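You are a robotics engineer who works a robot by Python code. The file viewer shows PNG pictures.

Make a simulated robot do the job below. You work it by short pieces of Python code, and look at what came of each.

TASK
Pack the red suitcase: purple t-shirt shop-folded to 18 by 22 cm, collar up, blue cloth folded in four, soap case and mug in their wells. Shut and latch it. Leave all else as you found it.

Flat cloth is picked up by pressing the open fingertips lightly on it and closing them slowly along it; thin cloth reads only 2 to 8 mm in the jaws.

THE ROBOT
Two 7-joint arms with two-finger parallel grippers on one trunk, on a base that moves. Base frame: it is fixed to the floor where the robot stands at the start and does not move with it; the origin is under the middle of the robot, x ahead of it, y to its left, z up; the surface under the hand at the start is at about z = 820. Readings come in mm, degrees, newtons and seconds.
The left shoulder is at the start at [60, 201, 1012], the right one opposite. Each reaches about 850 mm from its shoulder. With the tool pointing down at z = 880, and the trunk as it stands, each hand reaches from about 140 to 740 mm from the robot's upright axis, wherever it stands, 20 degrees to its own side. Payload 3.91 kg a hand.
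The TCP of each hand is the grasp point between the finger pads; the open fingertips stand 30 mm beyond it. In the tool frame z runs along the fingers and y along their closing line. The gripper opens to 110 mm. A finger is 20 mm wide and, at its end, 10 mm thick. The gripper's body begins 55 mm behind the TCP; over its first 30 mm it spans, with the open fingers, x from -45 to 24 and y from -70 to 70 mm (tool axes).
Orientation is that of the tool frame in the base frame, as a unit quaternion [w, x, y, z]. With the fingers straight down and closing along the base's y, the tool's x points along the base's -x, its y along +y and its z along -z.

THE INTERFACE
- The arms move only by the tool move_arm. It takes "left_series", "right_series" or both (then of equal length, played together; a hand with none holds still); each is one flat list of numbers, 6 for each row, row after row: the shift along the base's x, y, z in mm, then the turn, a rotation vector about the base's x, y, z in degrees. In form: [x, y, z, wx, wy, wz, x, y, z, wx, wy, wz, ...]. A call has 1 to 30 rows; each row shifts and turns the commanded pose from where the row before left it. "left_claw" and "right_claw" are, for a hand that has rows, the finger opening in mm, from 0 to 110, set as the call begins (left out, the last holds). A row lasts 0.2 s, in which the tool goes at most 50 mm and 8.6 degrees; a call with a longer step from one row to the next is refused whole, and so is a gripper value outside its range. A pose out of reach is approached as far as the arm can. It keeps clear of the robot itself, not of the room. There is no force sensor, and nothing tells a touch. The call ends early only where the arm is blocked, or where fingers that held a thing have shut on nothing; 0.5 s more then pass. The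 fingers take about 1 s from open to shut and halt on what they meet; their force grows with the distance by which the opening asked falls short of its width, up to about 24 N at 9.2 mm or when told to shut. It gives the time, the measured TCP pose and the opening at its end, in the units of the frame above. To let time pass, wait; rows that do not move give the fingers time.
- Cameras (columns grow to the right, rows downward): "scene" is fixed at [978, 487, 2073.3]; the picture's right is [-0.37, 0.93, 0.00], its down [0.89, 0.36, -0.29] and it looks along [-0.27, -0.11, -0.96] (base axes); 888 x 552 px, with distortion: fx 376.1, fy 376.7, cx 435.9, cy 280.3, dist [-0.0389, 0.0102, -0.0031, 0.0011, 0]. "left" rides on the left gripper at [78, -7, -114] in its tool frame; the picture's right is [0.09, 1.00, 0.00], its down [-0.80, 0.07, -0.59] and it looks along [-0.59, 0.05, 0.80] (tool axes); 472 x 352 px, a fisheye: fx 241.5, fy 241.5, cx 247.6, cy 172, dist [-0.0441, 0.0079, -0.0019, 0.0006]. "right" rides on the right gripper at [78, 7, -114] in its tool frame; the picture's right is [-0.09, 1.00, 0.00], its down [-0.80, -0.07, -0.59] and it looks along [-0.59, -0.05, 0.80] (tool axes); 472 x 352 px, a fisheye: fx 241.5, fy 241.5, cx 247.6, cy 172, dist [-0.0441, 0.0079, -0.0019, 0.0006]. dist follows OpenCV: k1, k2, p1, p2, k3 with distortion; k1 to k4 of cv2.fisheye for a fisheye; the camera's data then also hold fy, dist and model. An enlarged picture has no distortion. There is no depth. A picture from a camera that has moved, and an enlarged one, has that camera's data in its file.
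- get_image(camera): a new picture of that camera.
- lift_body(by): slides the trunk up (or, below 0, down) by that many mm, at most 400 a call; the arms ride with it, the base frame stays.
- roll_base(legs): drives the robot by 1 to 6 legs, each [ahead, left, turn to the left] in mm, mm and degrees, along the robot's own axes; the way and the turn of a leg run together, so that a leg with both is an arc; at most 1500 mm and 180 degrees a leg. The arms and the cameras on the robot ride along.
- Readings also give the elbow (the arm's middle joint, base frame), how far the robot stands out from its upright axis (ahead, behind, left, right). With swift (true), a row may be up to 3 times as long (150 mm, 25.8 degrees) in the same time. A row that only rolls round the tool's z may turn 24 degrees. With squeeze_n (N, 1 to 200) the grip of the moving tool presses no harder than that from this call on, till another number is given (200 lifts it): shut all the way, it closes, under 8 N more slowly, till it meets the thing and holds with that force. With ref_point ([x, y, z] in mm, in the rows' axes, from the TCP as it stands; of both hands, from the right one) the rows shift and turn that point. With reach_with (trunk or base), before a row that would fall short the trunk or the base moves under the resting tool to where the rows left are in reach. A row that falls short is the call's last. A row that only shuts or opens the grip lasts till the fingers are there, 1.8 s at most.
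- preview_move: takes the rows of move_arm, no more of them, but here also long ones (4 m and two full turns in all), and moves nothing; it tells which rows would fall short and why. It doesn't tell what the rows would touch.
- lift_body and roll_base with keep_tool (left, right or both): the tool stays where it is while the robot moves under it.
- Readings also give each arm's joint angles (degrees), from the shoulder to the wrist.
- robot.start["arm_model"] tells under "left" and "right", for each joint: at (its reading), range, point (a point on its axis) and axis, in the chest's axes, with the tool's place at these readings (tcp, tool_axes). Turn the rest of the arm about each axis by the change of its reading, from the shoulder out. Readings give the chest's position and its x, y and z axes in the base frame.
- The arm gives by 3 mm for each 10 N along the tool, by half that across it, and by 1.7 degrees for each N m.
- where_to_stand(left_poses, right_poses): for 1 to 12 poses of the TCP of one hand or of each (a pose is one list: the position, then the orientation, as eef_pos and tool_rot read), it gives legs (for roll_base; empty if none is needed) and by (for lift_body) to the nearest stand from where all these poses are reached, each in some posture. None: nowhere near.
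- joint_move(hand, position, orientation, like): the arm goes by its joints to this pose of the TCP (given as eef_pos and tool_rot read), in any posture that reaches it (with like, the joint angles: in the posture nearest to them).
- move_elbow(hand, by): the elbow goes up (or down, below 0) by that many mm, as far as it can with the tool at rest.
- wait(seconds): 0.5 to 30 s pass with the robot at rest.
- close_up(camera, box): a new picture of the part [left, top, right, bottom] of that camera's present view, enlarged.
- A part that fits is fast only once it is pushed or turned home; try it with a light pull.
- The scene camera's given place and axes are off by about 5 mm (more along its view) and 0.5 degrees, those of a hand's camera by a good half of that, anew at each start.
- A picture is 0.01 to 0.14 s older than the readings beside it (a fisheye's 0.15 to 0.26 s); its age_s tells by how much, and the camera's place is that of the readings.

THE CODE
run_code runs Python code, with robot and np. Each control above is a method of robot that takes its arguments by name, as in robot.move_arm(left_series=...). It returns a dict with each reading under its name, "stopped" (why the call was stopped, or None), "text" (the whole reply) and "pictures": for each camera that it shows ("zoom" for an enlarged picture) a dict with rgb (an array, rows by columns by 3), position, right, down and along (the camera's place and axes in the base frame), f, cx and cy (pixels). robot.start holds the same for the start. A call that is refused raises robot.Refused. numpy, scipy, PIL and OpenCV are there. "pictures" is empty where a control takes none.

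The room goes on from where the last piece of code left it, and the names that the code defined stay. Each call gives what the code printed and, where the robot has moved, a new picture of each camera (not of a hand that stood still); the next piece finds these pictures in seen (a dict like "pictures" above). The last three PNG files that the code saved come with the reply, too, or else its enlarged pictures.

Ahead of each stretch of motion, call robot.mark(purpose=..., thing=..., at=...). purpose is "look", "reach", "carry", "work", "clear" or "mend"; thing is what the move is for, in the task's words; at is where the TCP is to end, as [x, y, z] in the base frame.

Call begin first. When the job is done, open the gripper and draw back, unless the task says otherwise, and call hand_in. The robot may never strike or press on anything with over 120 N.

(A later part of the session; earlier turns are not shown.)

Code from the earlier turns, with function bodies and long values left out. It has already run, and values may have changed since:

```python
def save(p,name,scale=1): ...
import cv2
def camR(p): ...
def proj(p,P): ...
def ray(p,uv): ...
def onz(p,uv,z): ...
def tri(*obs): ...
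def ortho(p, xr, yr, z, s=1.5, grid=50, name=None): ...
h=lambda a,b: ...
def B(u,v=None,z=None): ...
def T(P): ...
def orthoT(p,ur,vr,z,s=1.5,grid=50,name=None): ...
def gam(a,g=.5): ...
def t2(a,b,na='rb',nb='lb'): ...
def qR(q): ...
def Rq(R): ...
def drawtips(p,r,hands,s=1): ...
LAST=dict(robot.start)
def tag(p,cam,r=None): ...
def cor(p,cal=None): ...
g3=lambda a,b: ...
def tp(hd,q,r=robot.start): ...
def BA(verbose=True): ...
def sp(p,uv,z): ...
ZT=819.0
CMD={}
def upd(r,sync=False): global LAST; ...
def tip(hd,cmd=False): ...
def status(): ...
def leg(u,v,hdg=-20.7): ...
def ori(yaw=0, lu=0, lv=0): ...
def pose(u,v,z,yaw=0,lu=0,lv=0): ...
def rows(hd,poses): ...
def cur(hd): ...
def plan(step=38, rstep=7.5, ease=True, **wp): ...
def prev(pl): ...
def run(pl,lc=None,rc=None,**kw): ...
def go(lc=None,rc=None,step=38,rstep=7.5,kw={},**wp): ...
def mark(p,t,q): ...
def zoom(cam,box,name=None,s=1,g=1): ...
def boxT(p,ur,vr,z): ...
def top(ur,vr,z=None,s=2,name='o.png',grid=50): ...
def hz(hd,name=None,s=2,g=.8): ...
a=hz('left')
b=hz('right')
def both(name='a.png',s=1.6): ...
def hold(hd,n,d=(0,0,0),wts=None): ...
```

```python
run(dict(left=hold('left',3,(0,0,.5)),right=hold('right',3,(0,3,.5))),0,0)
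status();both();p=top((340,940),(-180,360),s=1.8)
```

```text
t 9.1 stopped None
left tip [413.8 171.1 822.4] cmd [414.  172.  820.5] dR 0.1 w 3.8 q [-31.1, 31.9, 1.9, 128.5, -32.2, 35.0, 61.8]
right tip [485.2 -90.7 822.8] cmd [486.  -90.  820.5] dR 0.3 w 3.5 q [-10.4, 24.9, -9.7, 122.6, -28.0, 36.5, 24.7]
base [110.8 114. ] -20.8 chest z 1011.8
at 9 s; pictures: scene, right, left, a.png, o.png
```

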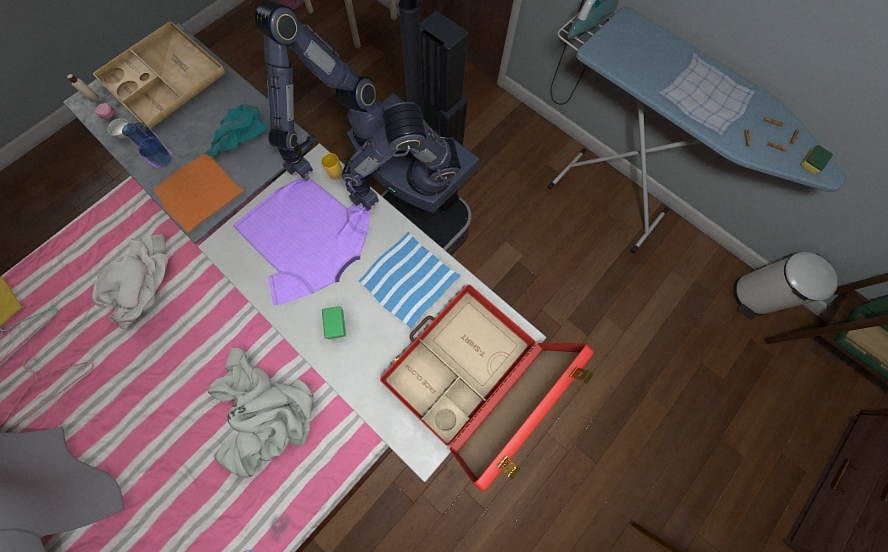

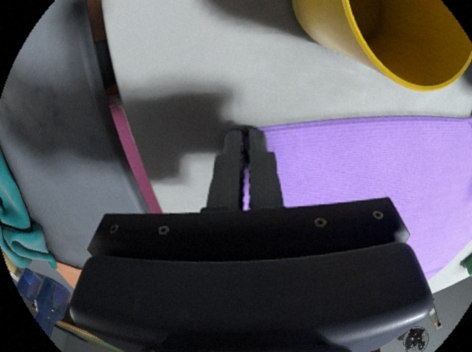

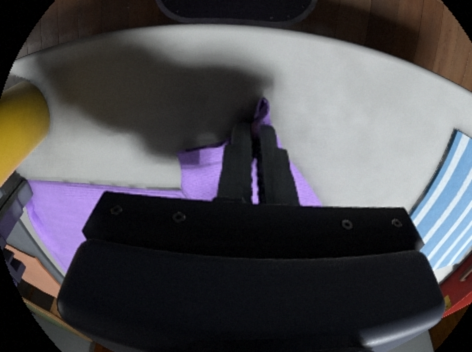

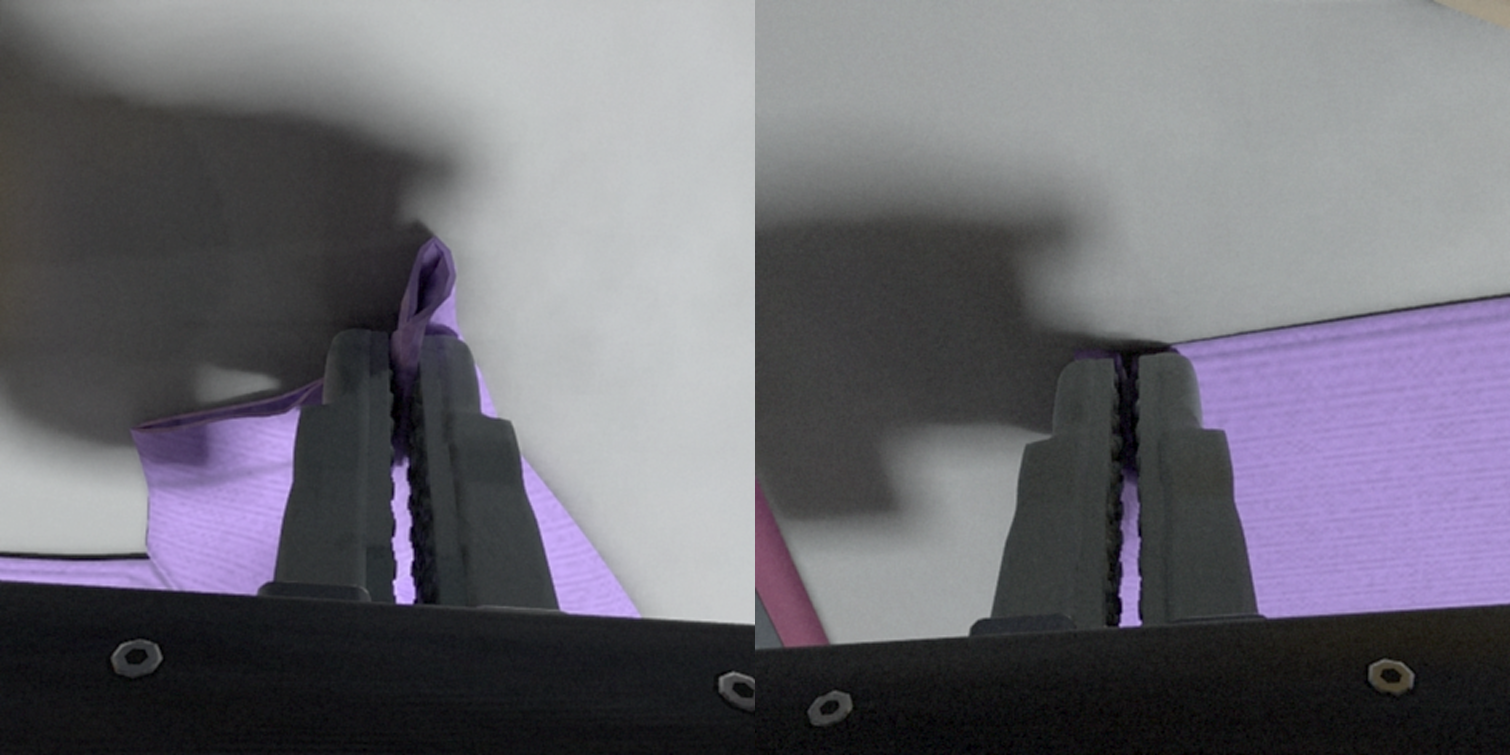

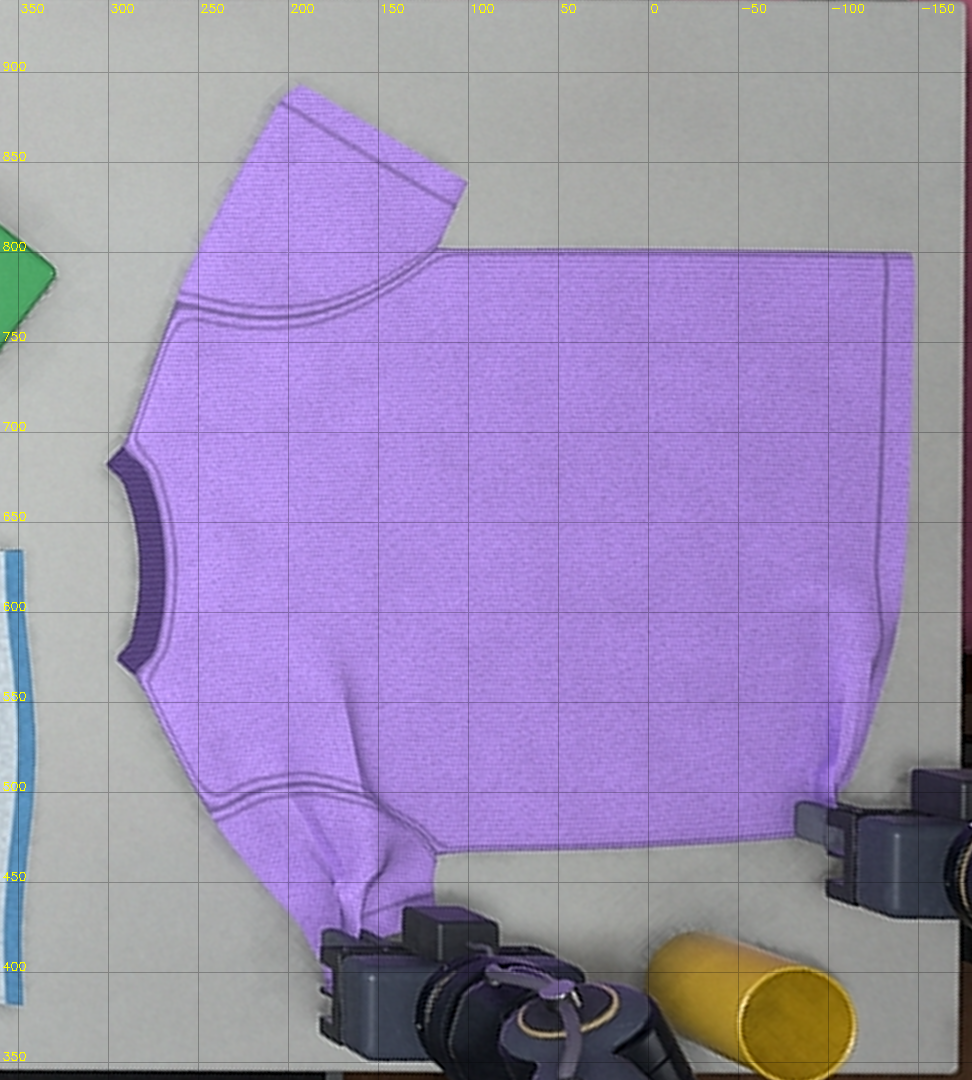

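```python
def arc(p0,p1,H,ths,z0,z1,rot0,rot1,pw=1):
    out=[]
    for t in ths:
        c=(1-np.cos(np.radians(t)))/2;s=np.sin(np.radians(t))
        q=np.array(p0)+(np.array(p1)-p0)*c
        out.append([q[0],q[1],z0+(z1-z0)*c+H*s,*(np.array(rot0)+(np.array(rot1)-np.array(rot0))*(t/180)**pw)])
    return out
mark('work','purple t-shirt',[675,172,ZT+16])
AL=arc((414,172),(675,174),100,range(15,181,15),ZT+3,ZT+17,(0,0,0),(0,35,0))
AR=arc((486,-90),(606,-90),48,range(15,181,15),ZT+3,ZT+17,(0,0,0),(0,35,0))
pl=plan(step=28,left=AL,right=AR);prev(pl)
go(step=28,left=AL[:10],right=AR[:10]);status();both();p=top((340,940),(-180,360),s=1.8)
```

```text
15 rows: left hand would fall short: row 15 (row 15: joint 6 at its end (1 is at the shoulder); short by 14.0 mm and 2.0 degrees; no clear posture reaches the last pose from here; it does with the base 100.0 mm ahead and 0.0 to the left; it does with the tool turned by [9.0, -26.0, -12.0] degrees about the base axes; with reach_with the robot looks for a place from which the rows are in reach)
t 12.8 stopped None
left tip [656.3 173.6 886.7] cmd [657.5 173.9 885.1] dR 0.2 w 3.8 q [-13.7, 69.5, 5.4, 37.4, -14.0, 106.8, 22.3]
right tip [597.  -90.4 860. ] cmd [598.  -90.  859.1] dR 0.2 w 3.5 q [-4.4, 51.6, -5.2, 68.6, -13.4, 90.0, 9.0]
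base [110.8 114. ] -20.8 chest z 1011.8
at 13 s; pictures: scene, right, left, a.png, o.png
```

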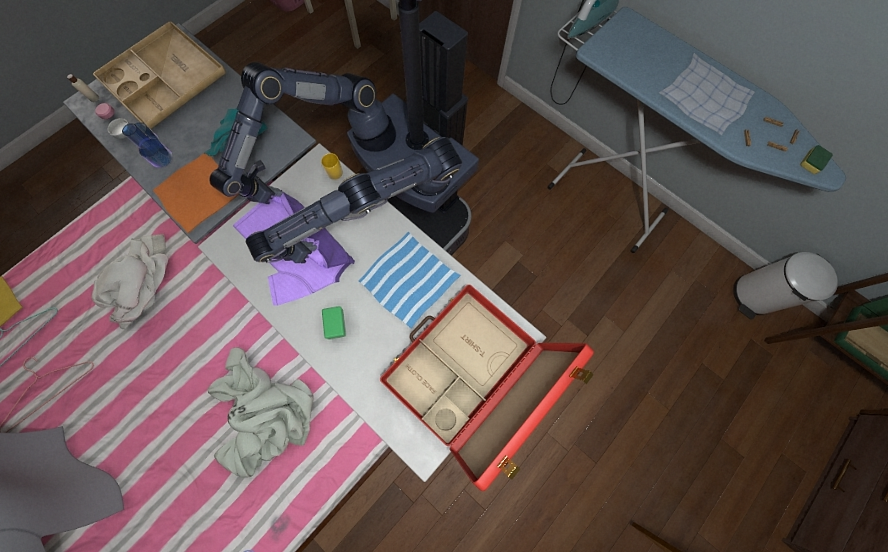

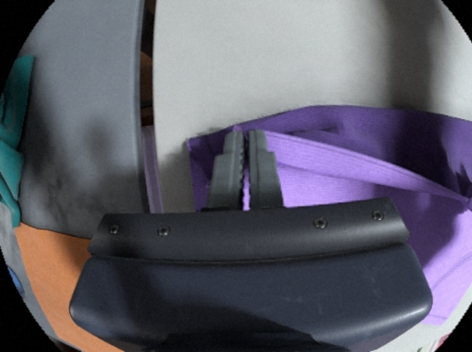

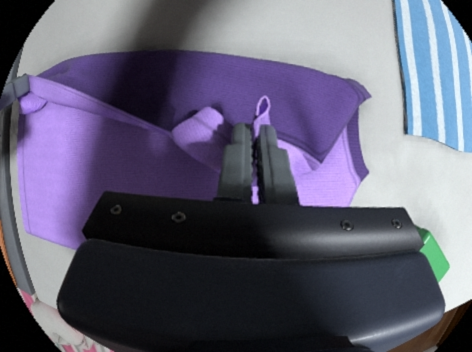

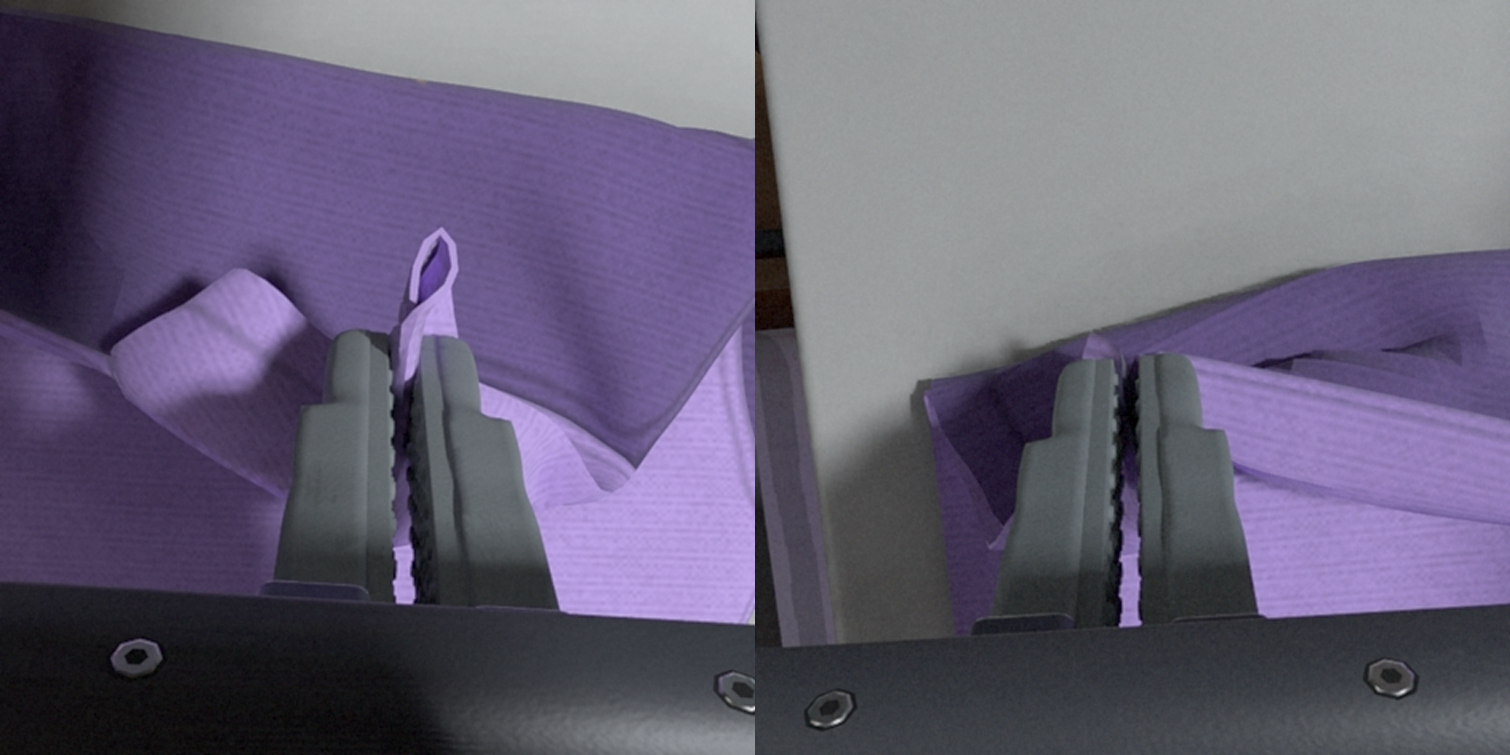

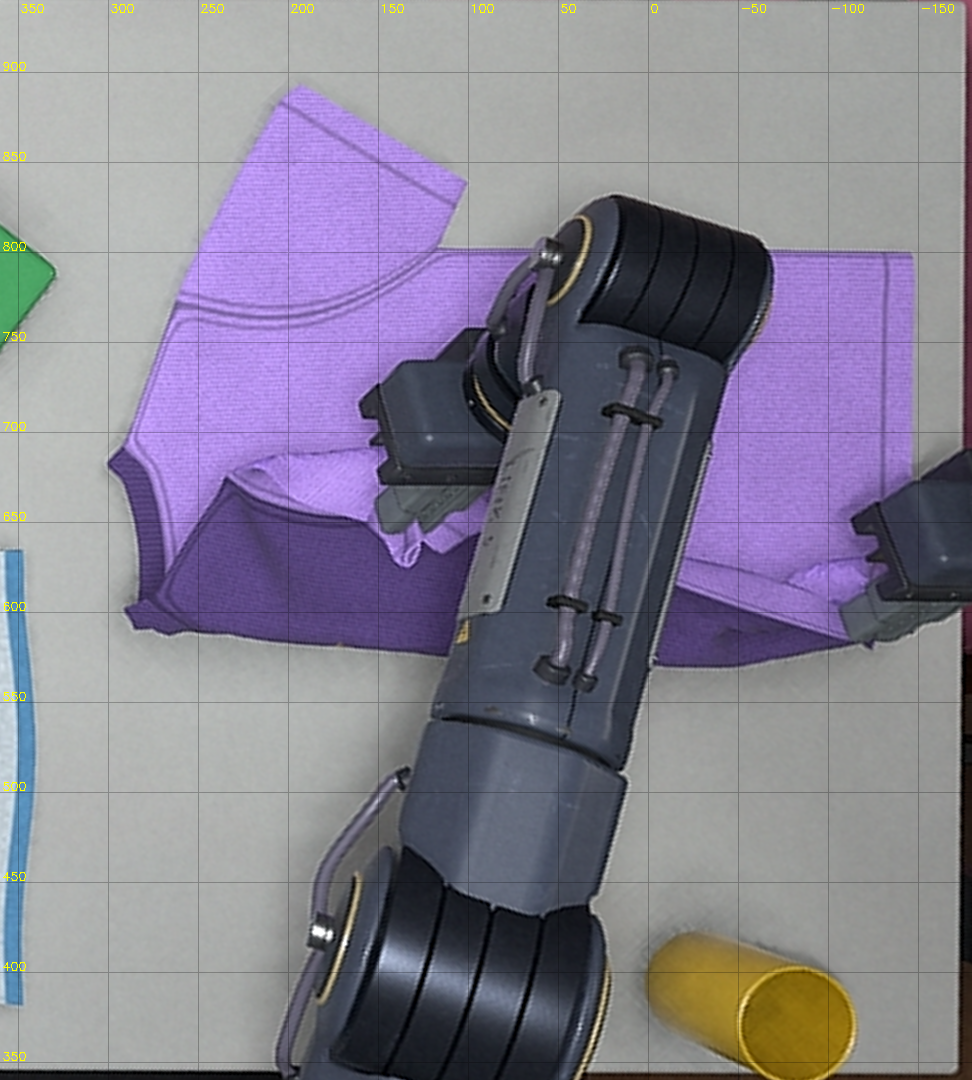

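```python
mark('mend','purple t-shirt',[412,176,ZT+4])
go(step=32,left=AL[8::-1]+[[411,174,ZT+5]],right=AR[8::-1]+[[484,-90,ZT+5]])
run(dict(left=hold('left',2,(0,6,-1.5),[.3,.7]),right=hold('right',2,(0,-16,-1.5),[.3,.7])),44,44)
status();both();p=top((340,940),(-180,360),s=1.8)
```

```text
t 16.4 stopped None
left tip [409.6 180.1 823.6] cmd [411.  180.  822.5] dR 0.3 w 43.8 q [-30.5, 30.5, 1.4, 130.0, -32.0, 34.7, 60.7]
right tip [ 482.7 -106.3  823.9] cmd [ 484.  -106.   822.5] dR 0.3 w 43.4 q [-7.8, 23.4, -10.1, 122.9, -27.2, 36.5, 20.7]
base [110.8 114. ] -20.8 chest z 1012.1
at 17 s; pictures: scene, right, left, a.png, o.png
```

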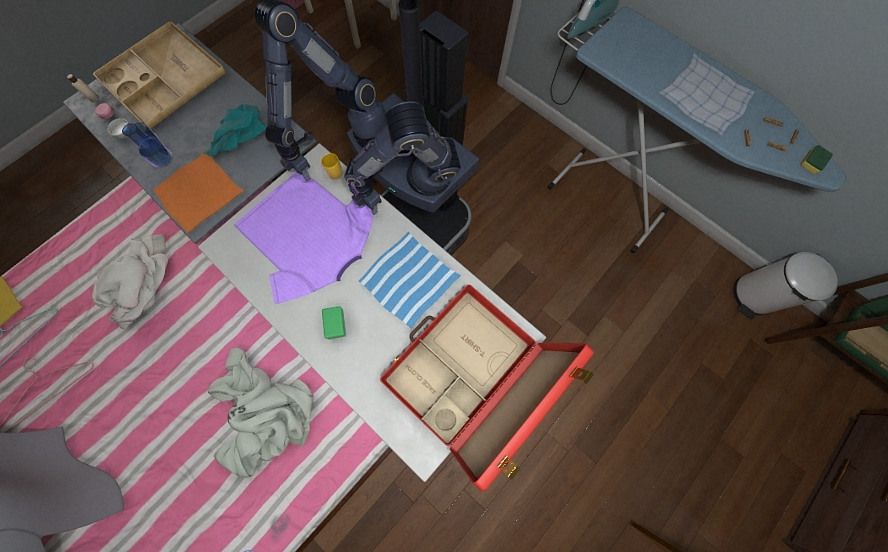

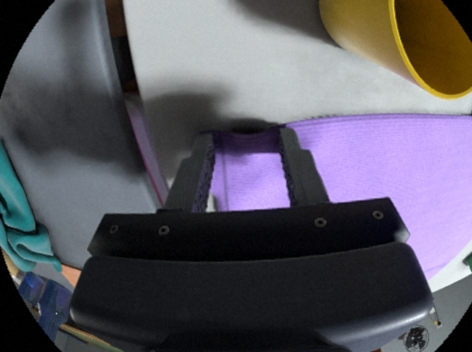

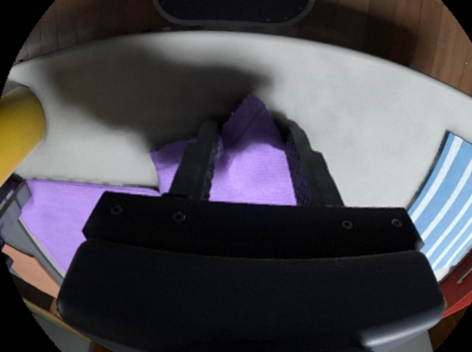

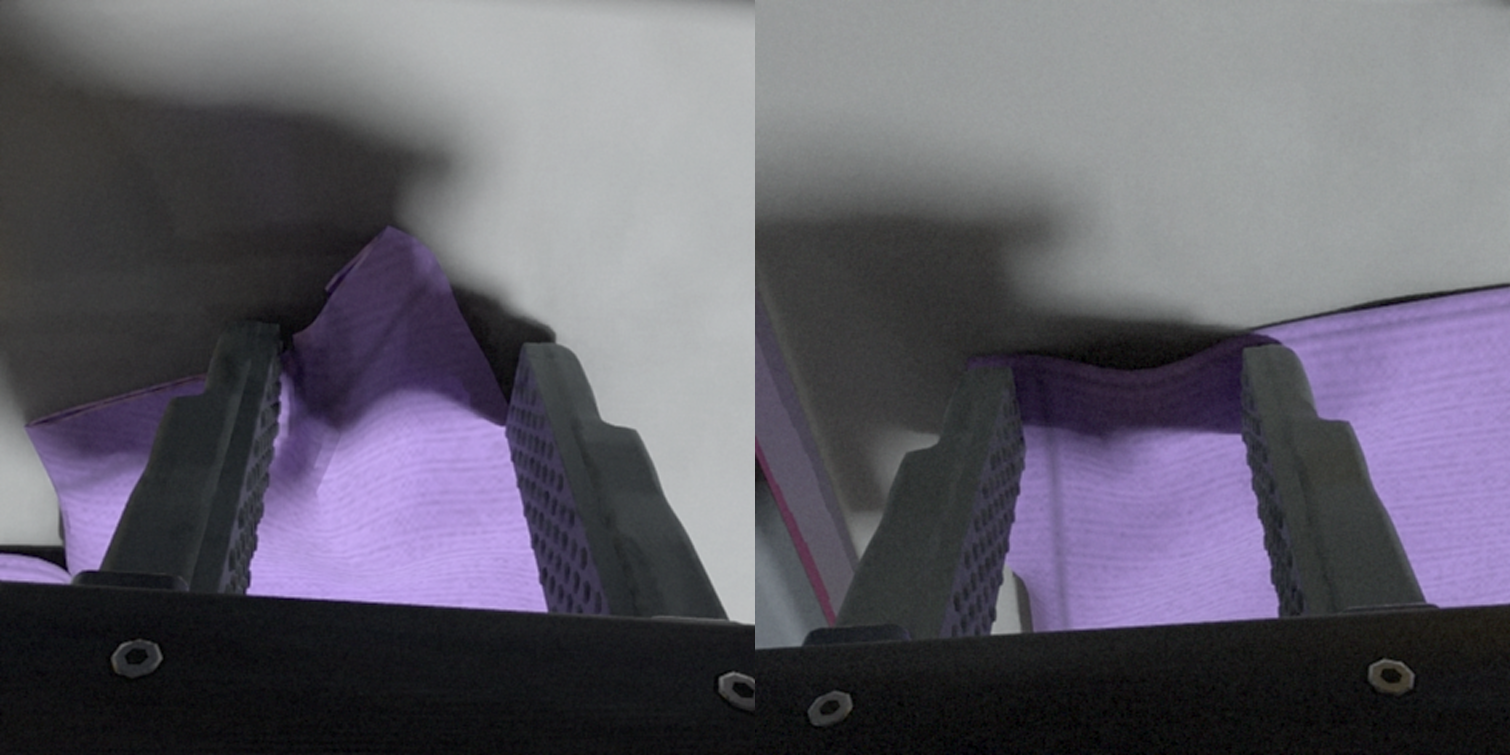

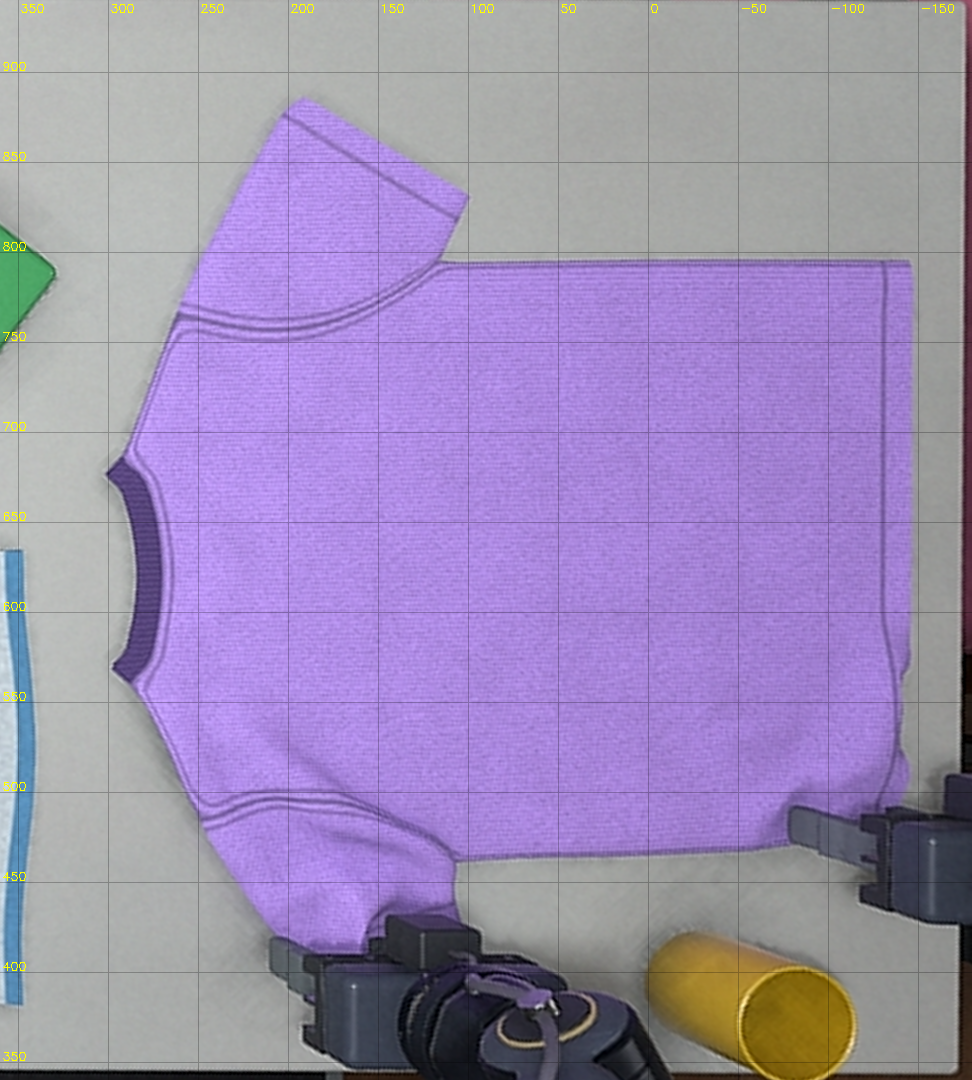

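```python
mark('mend','purple t-shirt',[412,158,ZT+20])
pl=plan(left=[[411,178,ZT+26,-10],[412,160,ZT+24,-58]],right=[[484,-108,ZT+26,15],[486,-122,ZT+24,90]]);prev(pl)
run(pl,44,44)
status();a,b=both();p=top((340,940),(-180,360),s=1.8)
save(np.hstack([orthoT(cor(a),(340,520),(70,250),ZT+5,4,20),orthoT(cor(b),(400,580),(-190,-10),ZT+5,4,20)]),'b.png')
```

```text
13 rows: every row is in reach
t 19.6 stopped None
left tip [410.8 160.5 843.7] cmd [412. 160. 843.] dR 0.1 w 43.8 q [-21.9, 30.2, 16.5, 127.1, -37.0, 42.7, 11.0]
right tip [ 485.  -122.1  844.3] cmd [ 486. -122.  843.] dR 0.3 w 43.4 q [8.5, 19.8, 7.5, 121.2, -33.6, 43.9, -66.3]
base [110.8 114. ] -20.8 chest z 1012.1
at 20 s; pictures: scene, right, left, a.png, o.png, b.png
```

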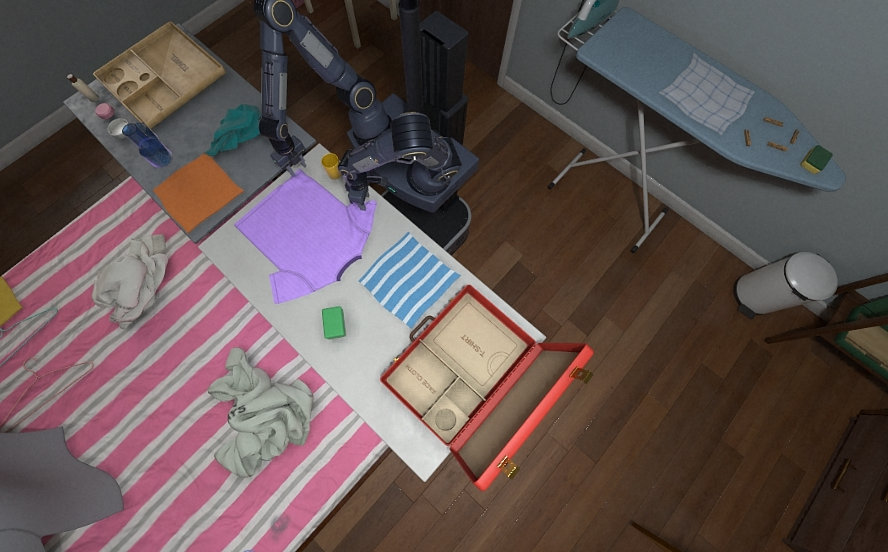

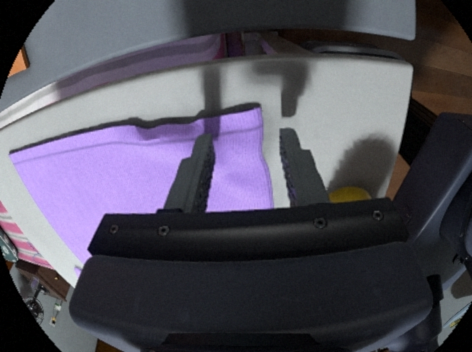

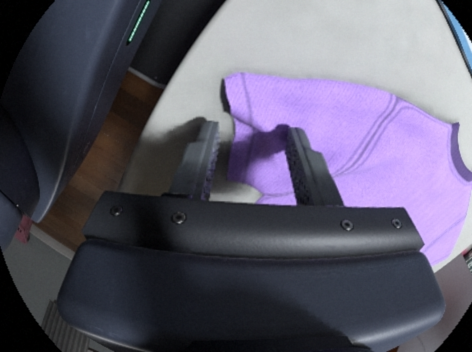

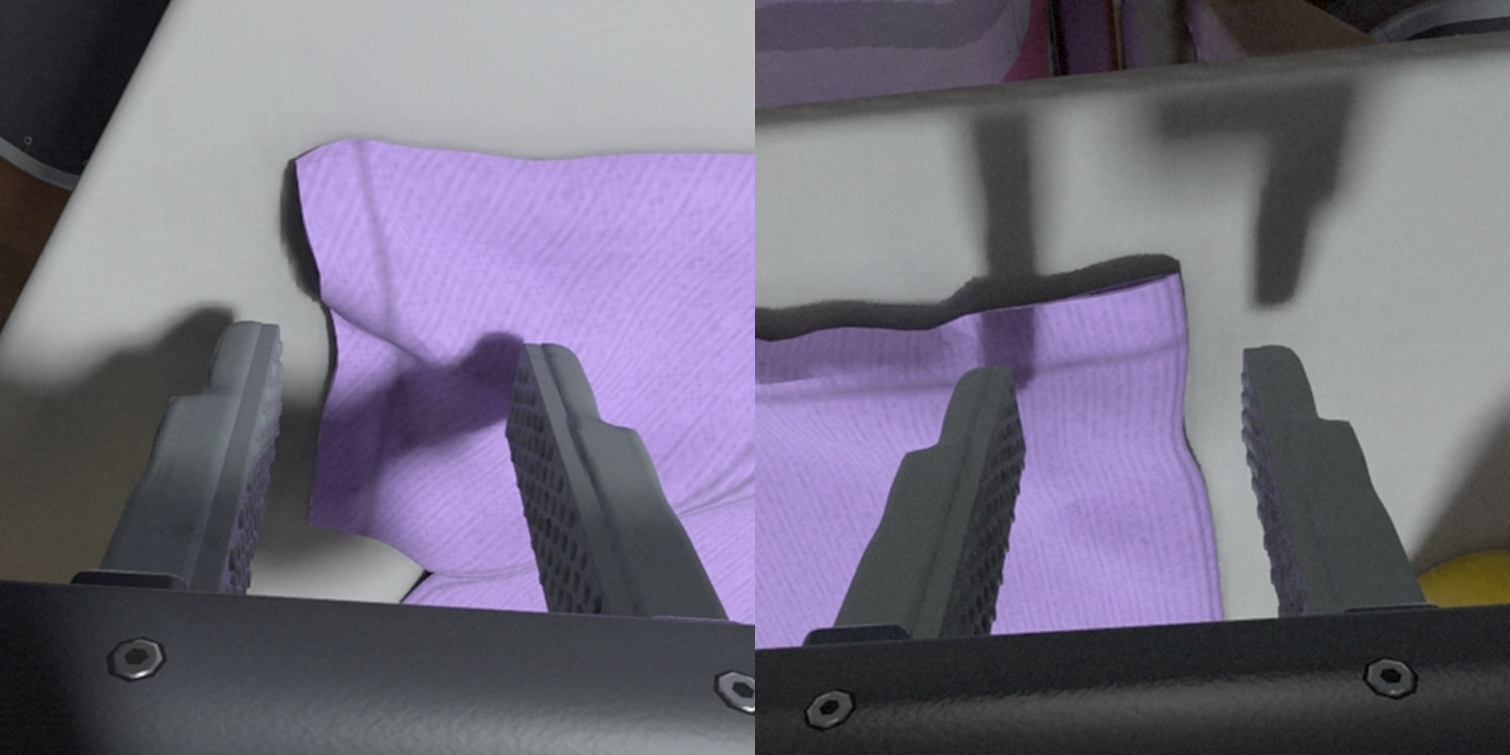

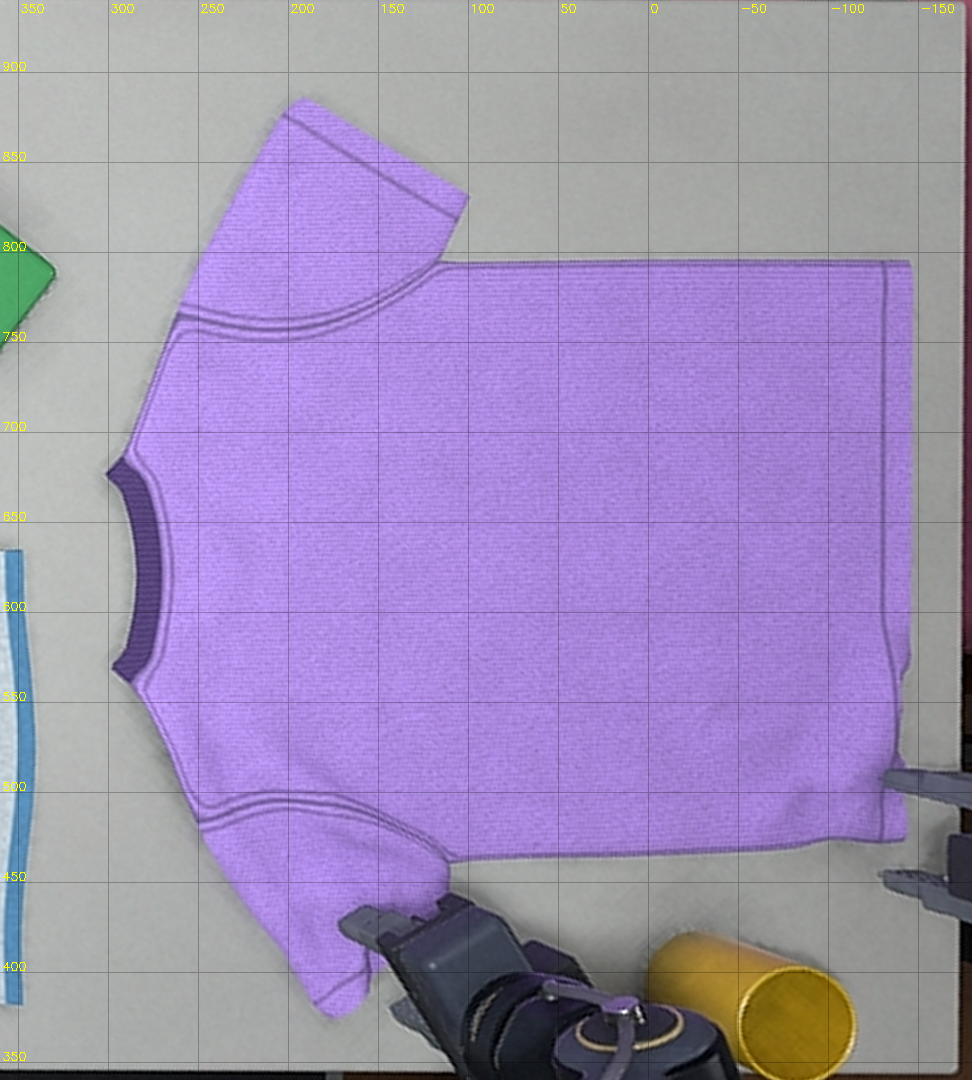

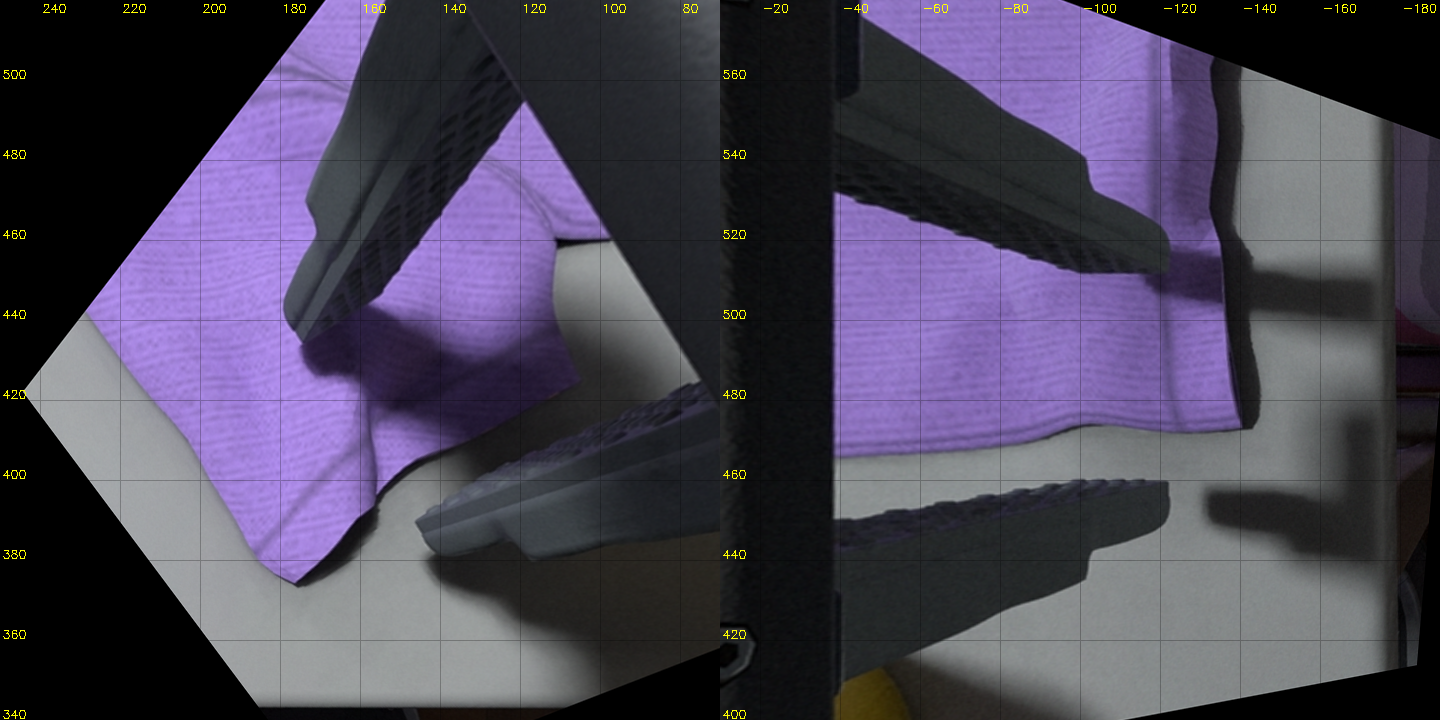

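```python
mark('work','purple t-shirt',[421,156,ZT+3])
go(32,32,step=12,left=[[421,156,ZT+10,-58],[421,156,ZT+1,-58]],right=[[494,-124,ZT+10,90],[494,-124,ZT+1.5,90]]);status()
n=np.array([.85,.53,0])
run(dict(left=hold('left',2,n*7,[.3,.7]),right=hold('right',2,(7,0,0),[.3,.7])),18,18)
run(dict(left=hold('left',3,n*6,[.3,.5,.2]),right=hold('right',3,(6,0,0),[.3,.5,.2])),0,0)
status();both();p=top((340,940),(-180,360),s=1.8)
```

```text
t 20.8 stopped None
left tip [419.8 156.2 822.3] cmd [421. 156. 820.] dR 0.1 w 31.8 q [-21.3, 34.9, 15.4, 126.0, -41.3, 40.0, 13.7]
right tip [ 493.1 -124.7  823.1] cmd [ 494.  -124.   820.5] dR 0.2 w 31.6 q [8.9, 23.7, 6.1, 120.3, -35.8, 40.6, -65.2]
base [110.8 114. ] -20.8 chest z 1012.0
t 23.7 stopped None
left tip [430.7 163.1 822.5] cmd [432.1 162.9 820. ] dR 0.1 w 3.7 q [-19.3, 34.8, 15.2, 124.8, -41.2, 40.6, 10.9]
right tip [ 506.2 -124.4  823.1] cmd [ 507.  -124.   820.5] dR 0.1 w 3.5 q [8.8, 25.2, 6.3, 117.7, -35.4, 41.6, -65.6]
base [110.8 114. ] -20.8 chest z 1011.8
at 24 s; pictures: scene, right, left, a.png, o.png
```

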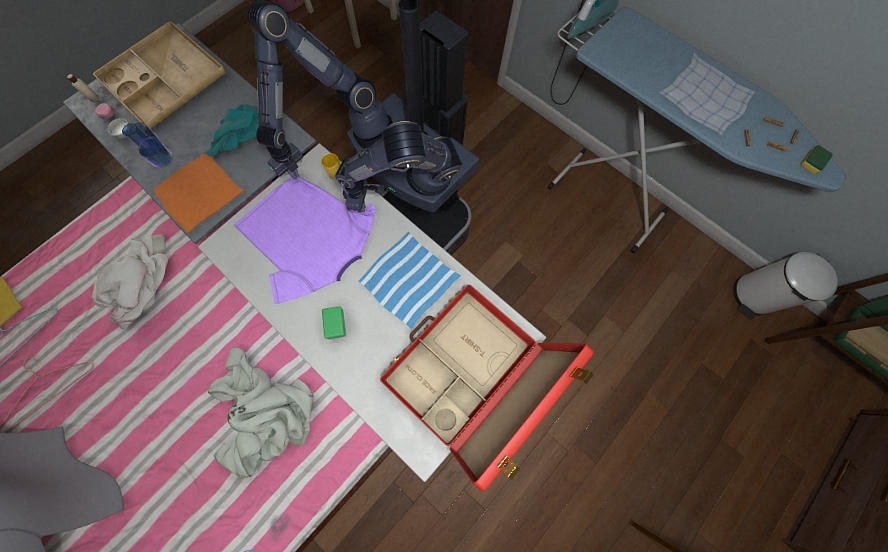

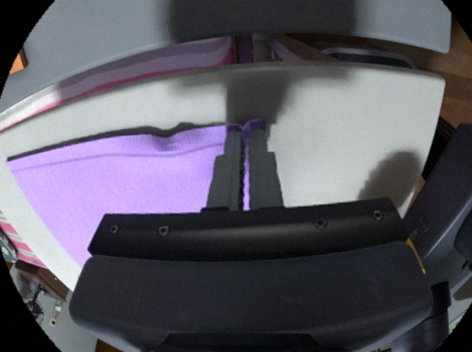

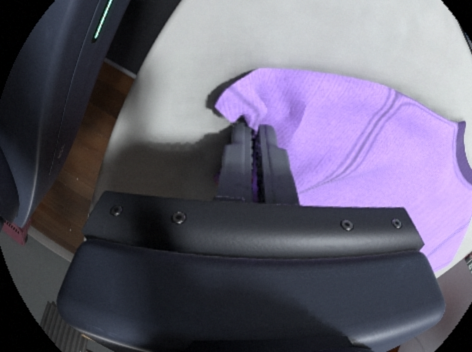

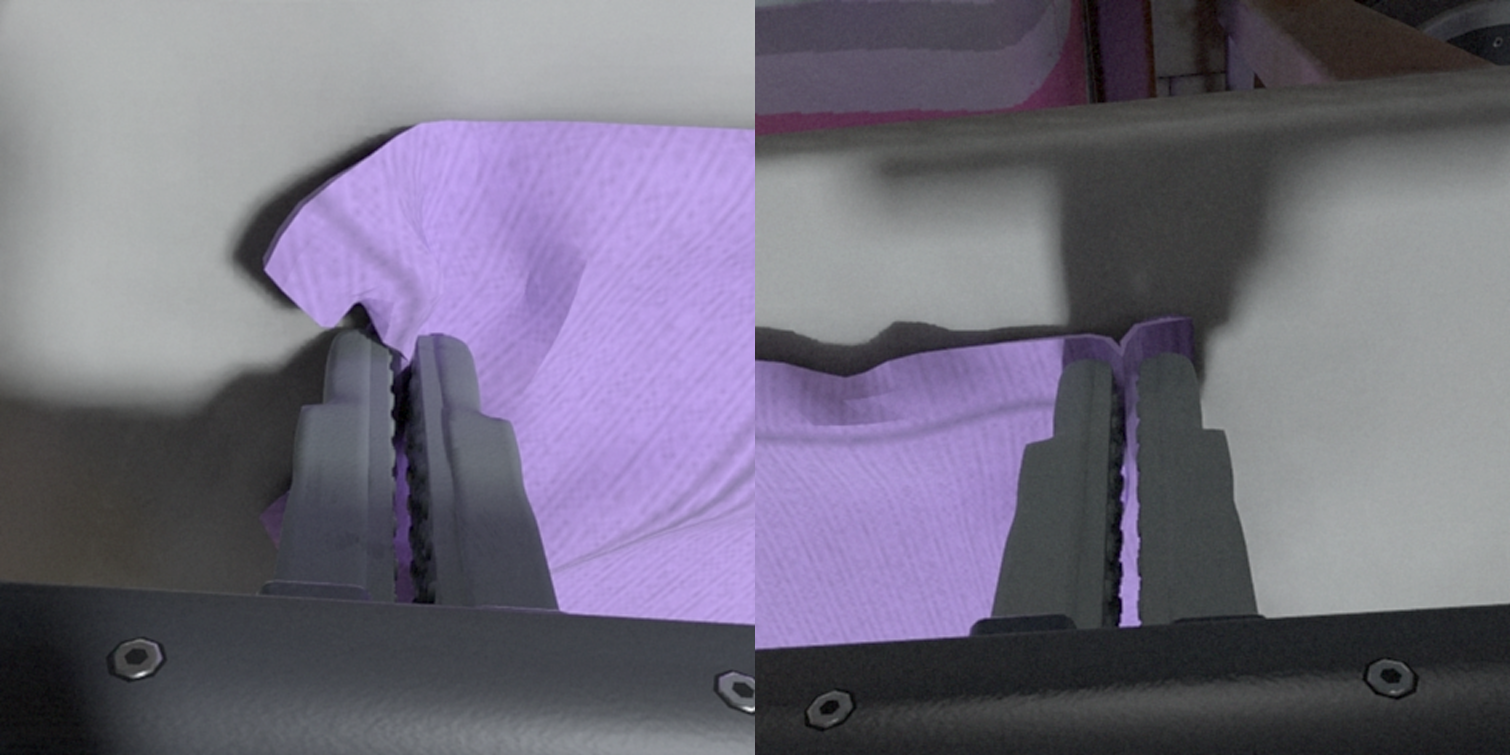

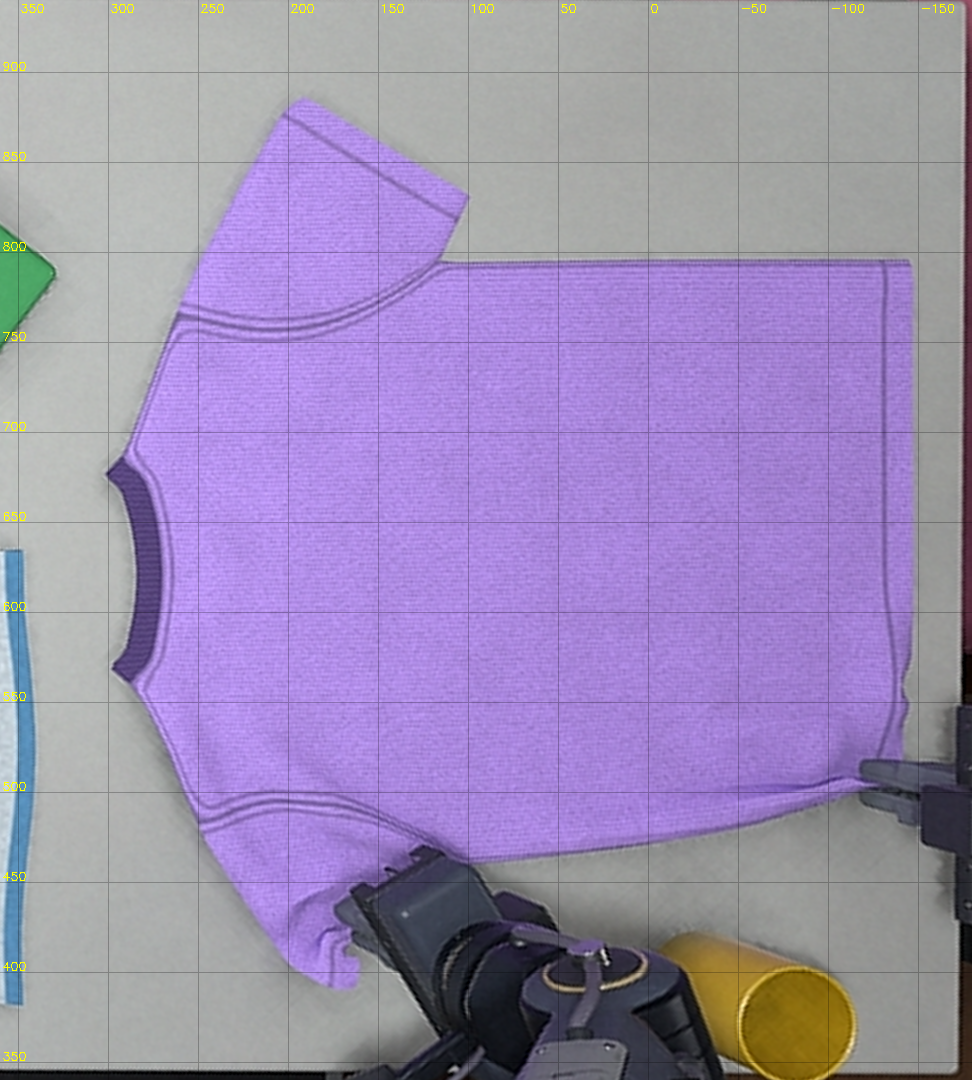

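```python
mark('work','purple t-shirt',[632,164,ZT+16])
AL=arc((430,163),(632,164),88,range(15,181,15),ZT+3,ZT+16,(-58,0,0),(-118,33,0))
AR=arc((502,-124),(567,-124),30,range(15,181,15),ZT+3,ZT+14,(90,0,0),(90,40,0))
pl=plan(step=28,left=AL,right=AR);prev(pl)
go(step=28,left=AL[:10],right=AR[:10]);status();both();p=top((340,940),(-180,360),s=1.8)
```

```text
12 rows: every row is in reach
t 26.3 stopped None
left tip [617.3 164.3 878.7] cmd [618.5 163.9 878.1] dR 0.2 w 3.6 q [-4.7, 64.0, 28.4, 56.0, -29.6, 99.0, -72.2]
right tip [ 561.2 -124.4  848.5] cmd [ 562.6 -124.   847.3] dR 0.3 w 3.4 q [7.4, 49.5, 7.8, 74.8, -22.6, 91.4, -77.7]
base [110.8 114. ] -20.8 chest z 1011.8
at 26 s; pictures: scene, right, left, a.png, o.png
```

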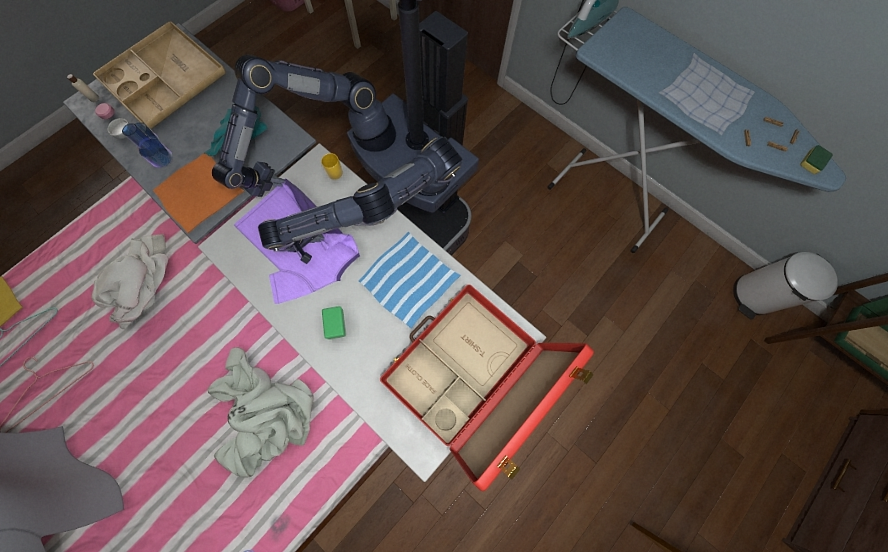

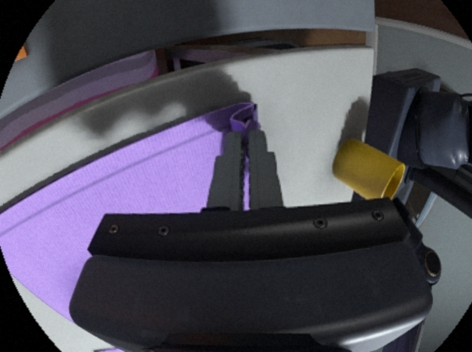

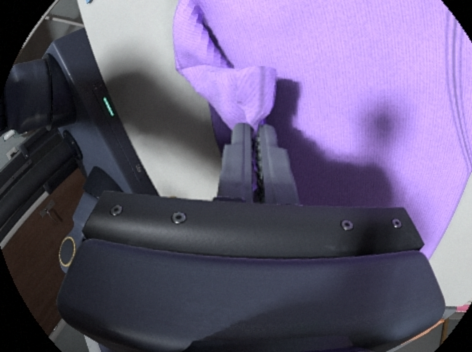

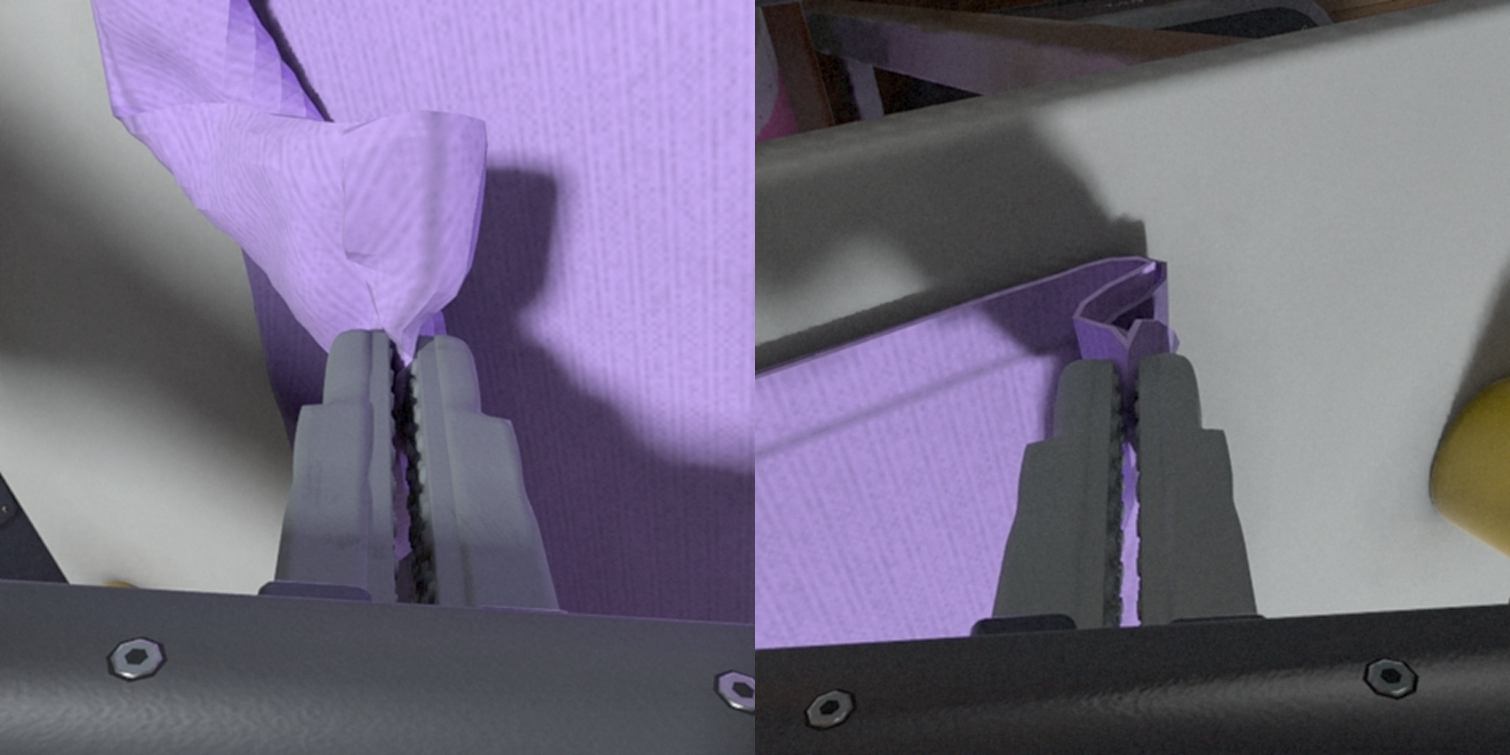

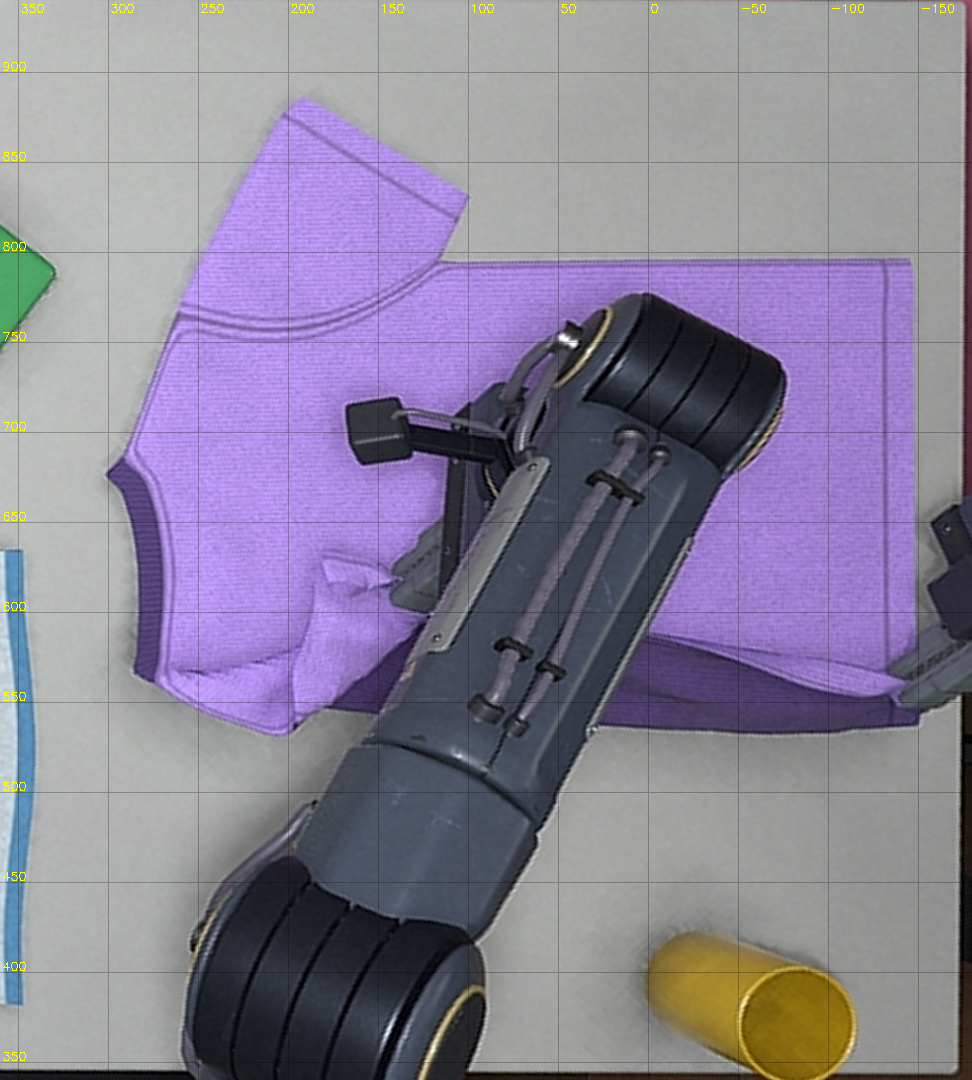

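```python
zoom('scene',[315,222,375,275],'a.png');zoom('left',[120,0,340,170],'b.png',2,.8);
```

```text
at 26 s; pictures: a.png, b.png
```

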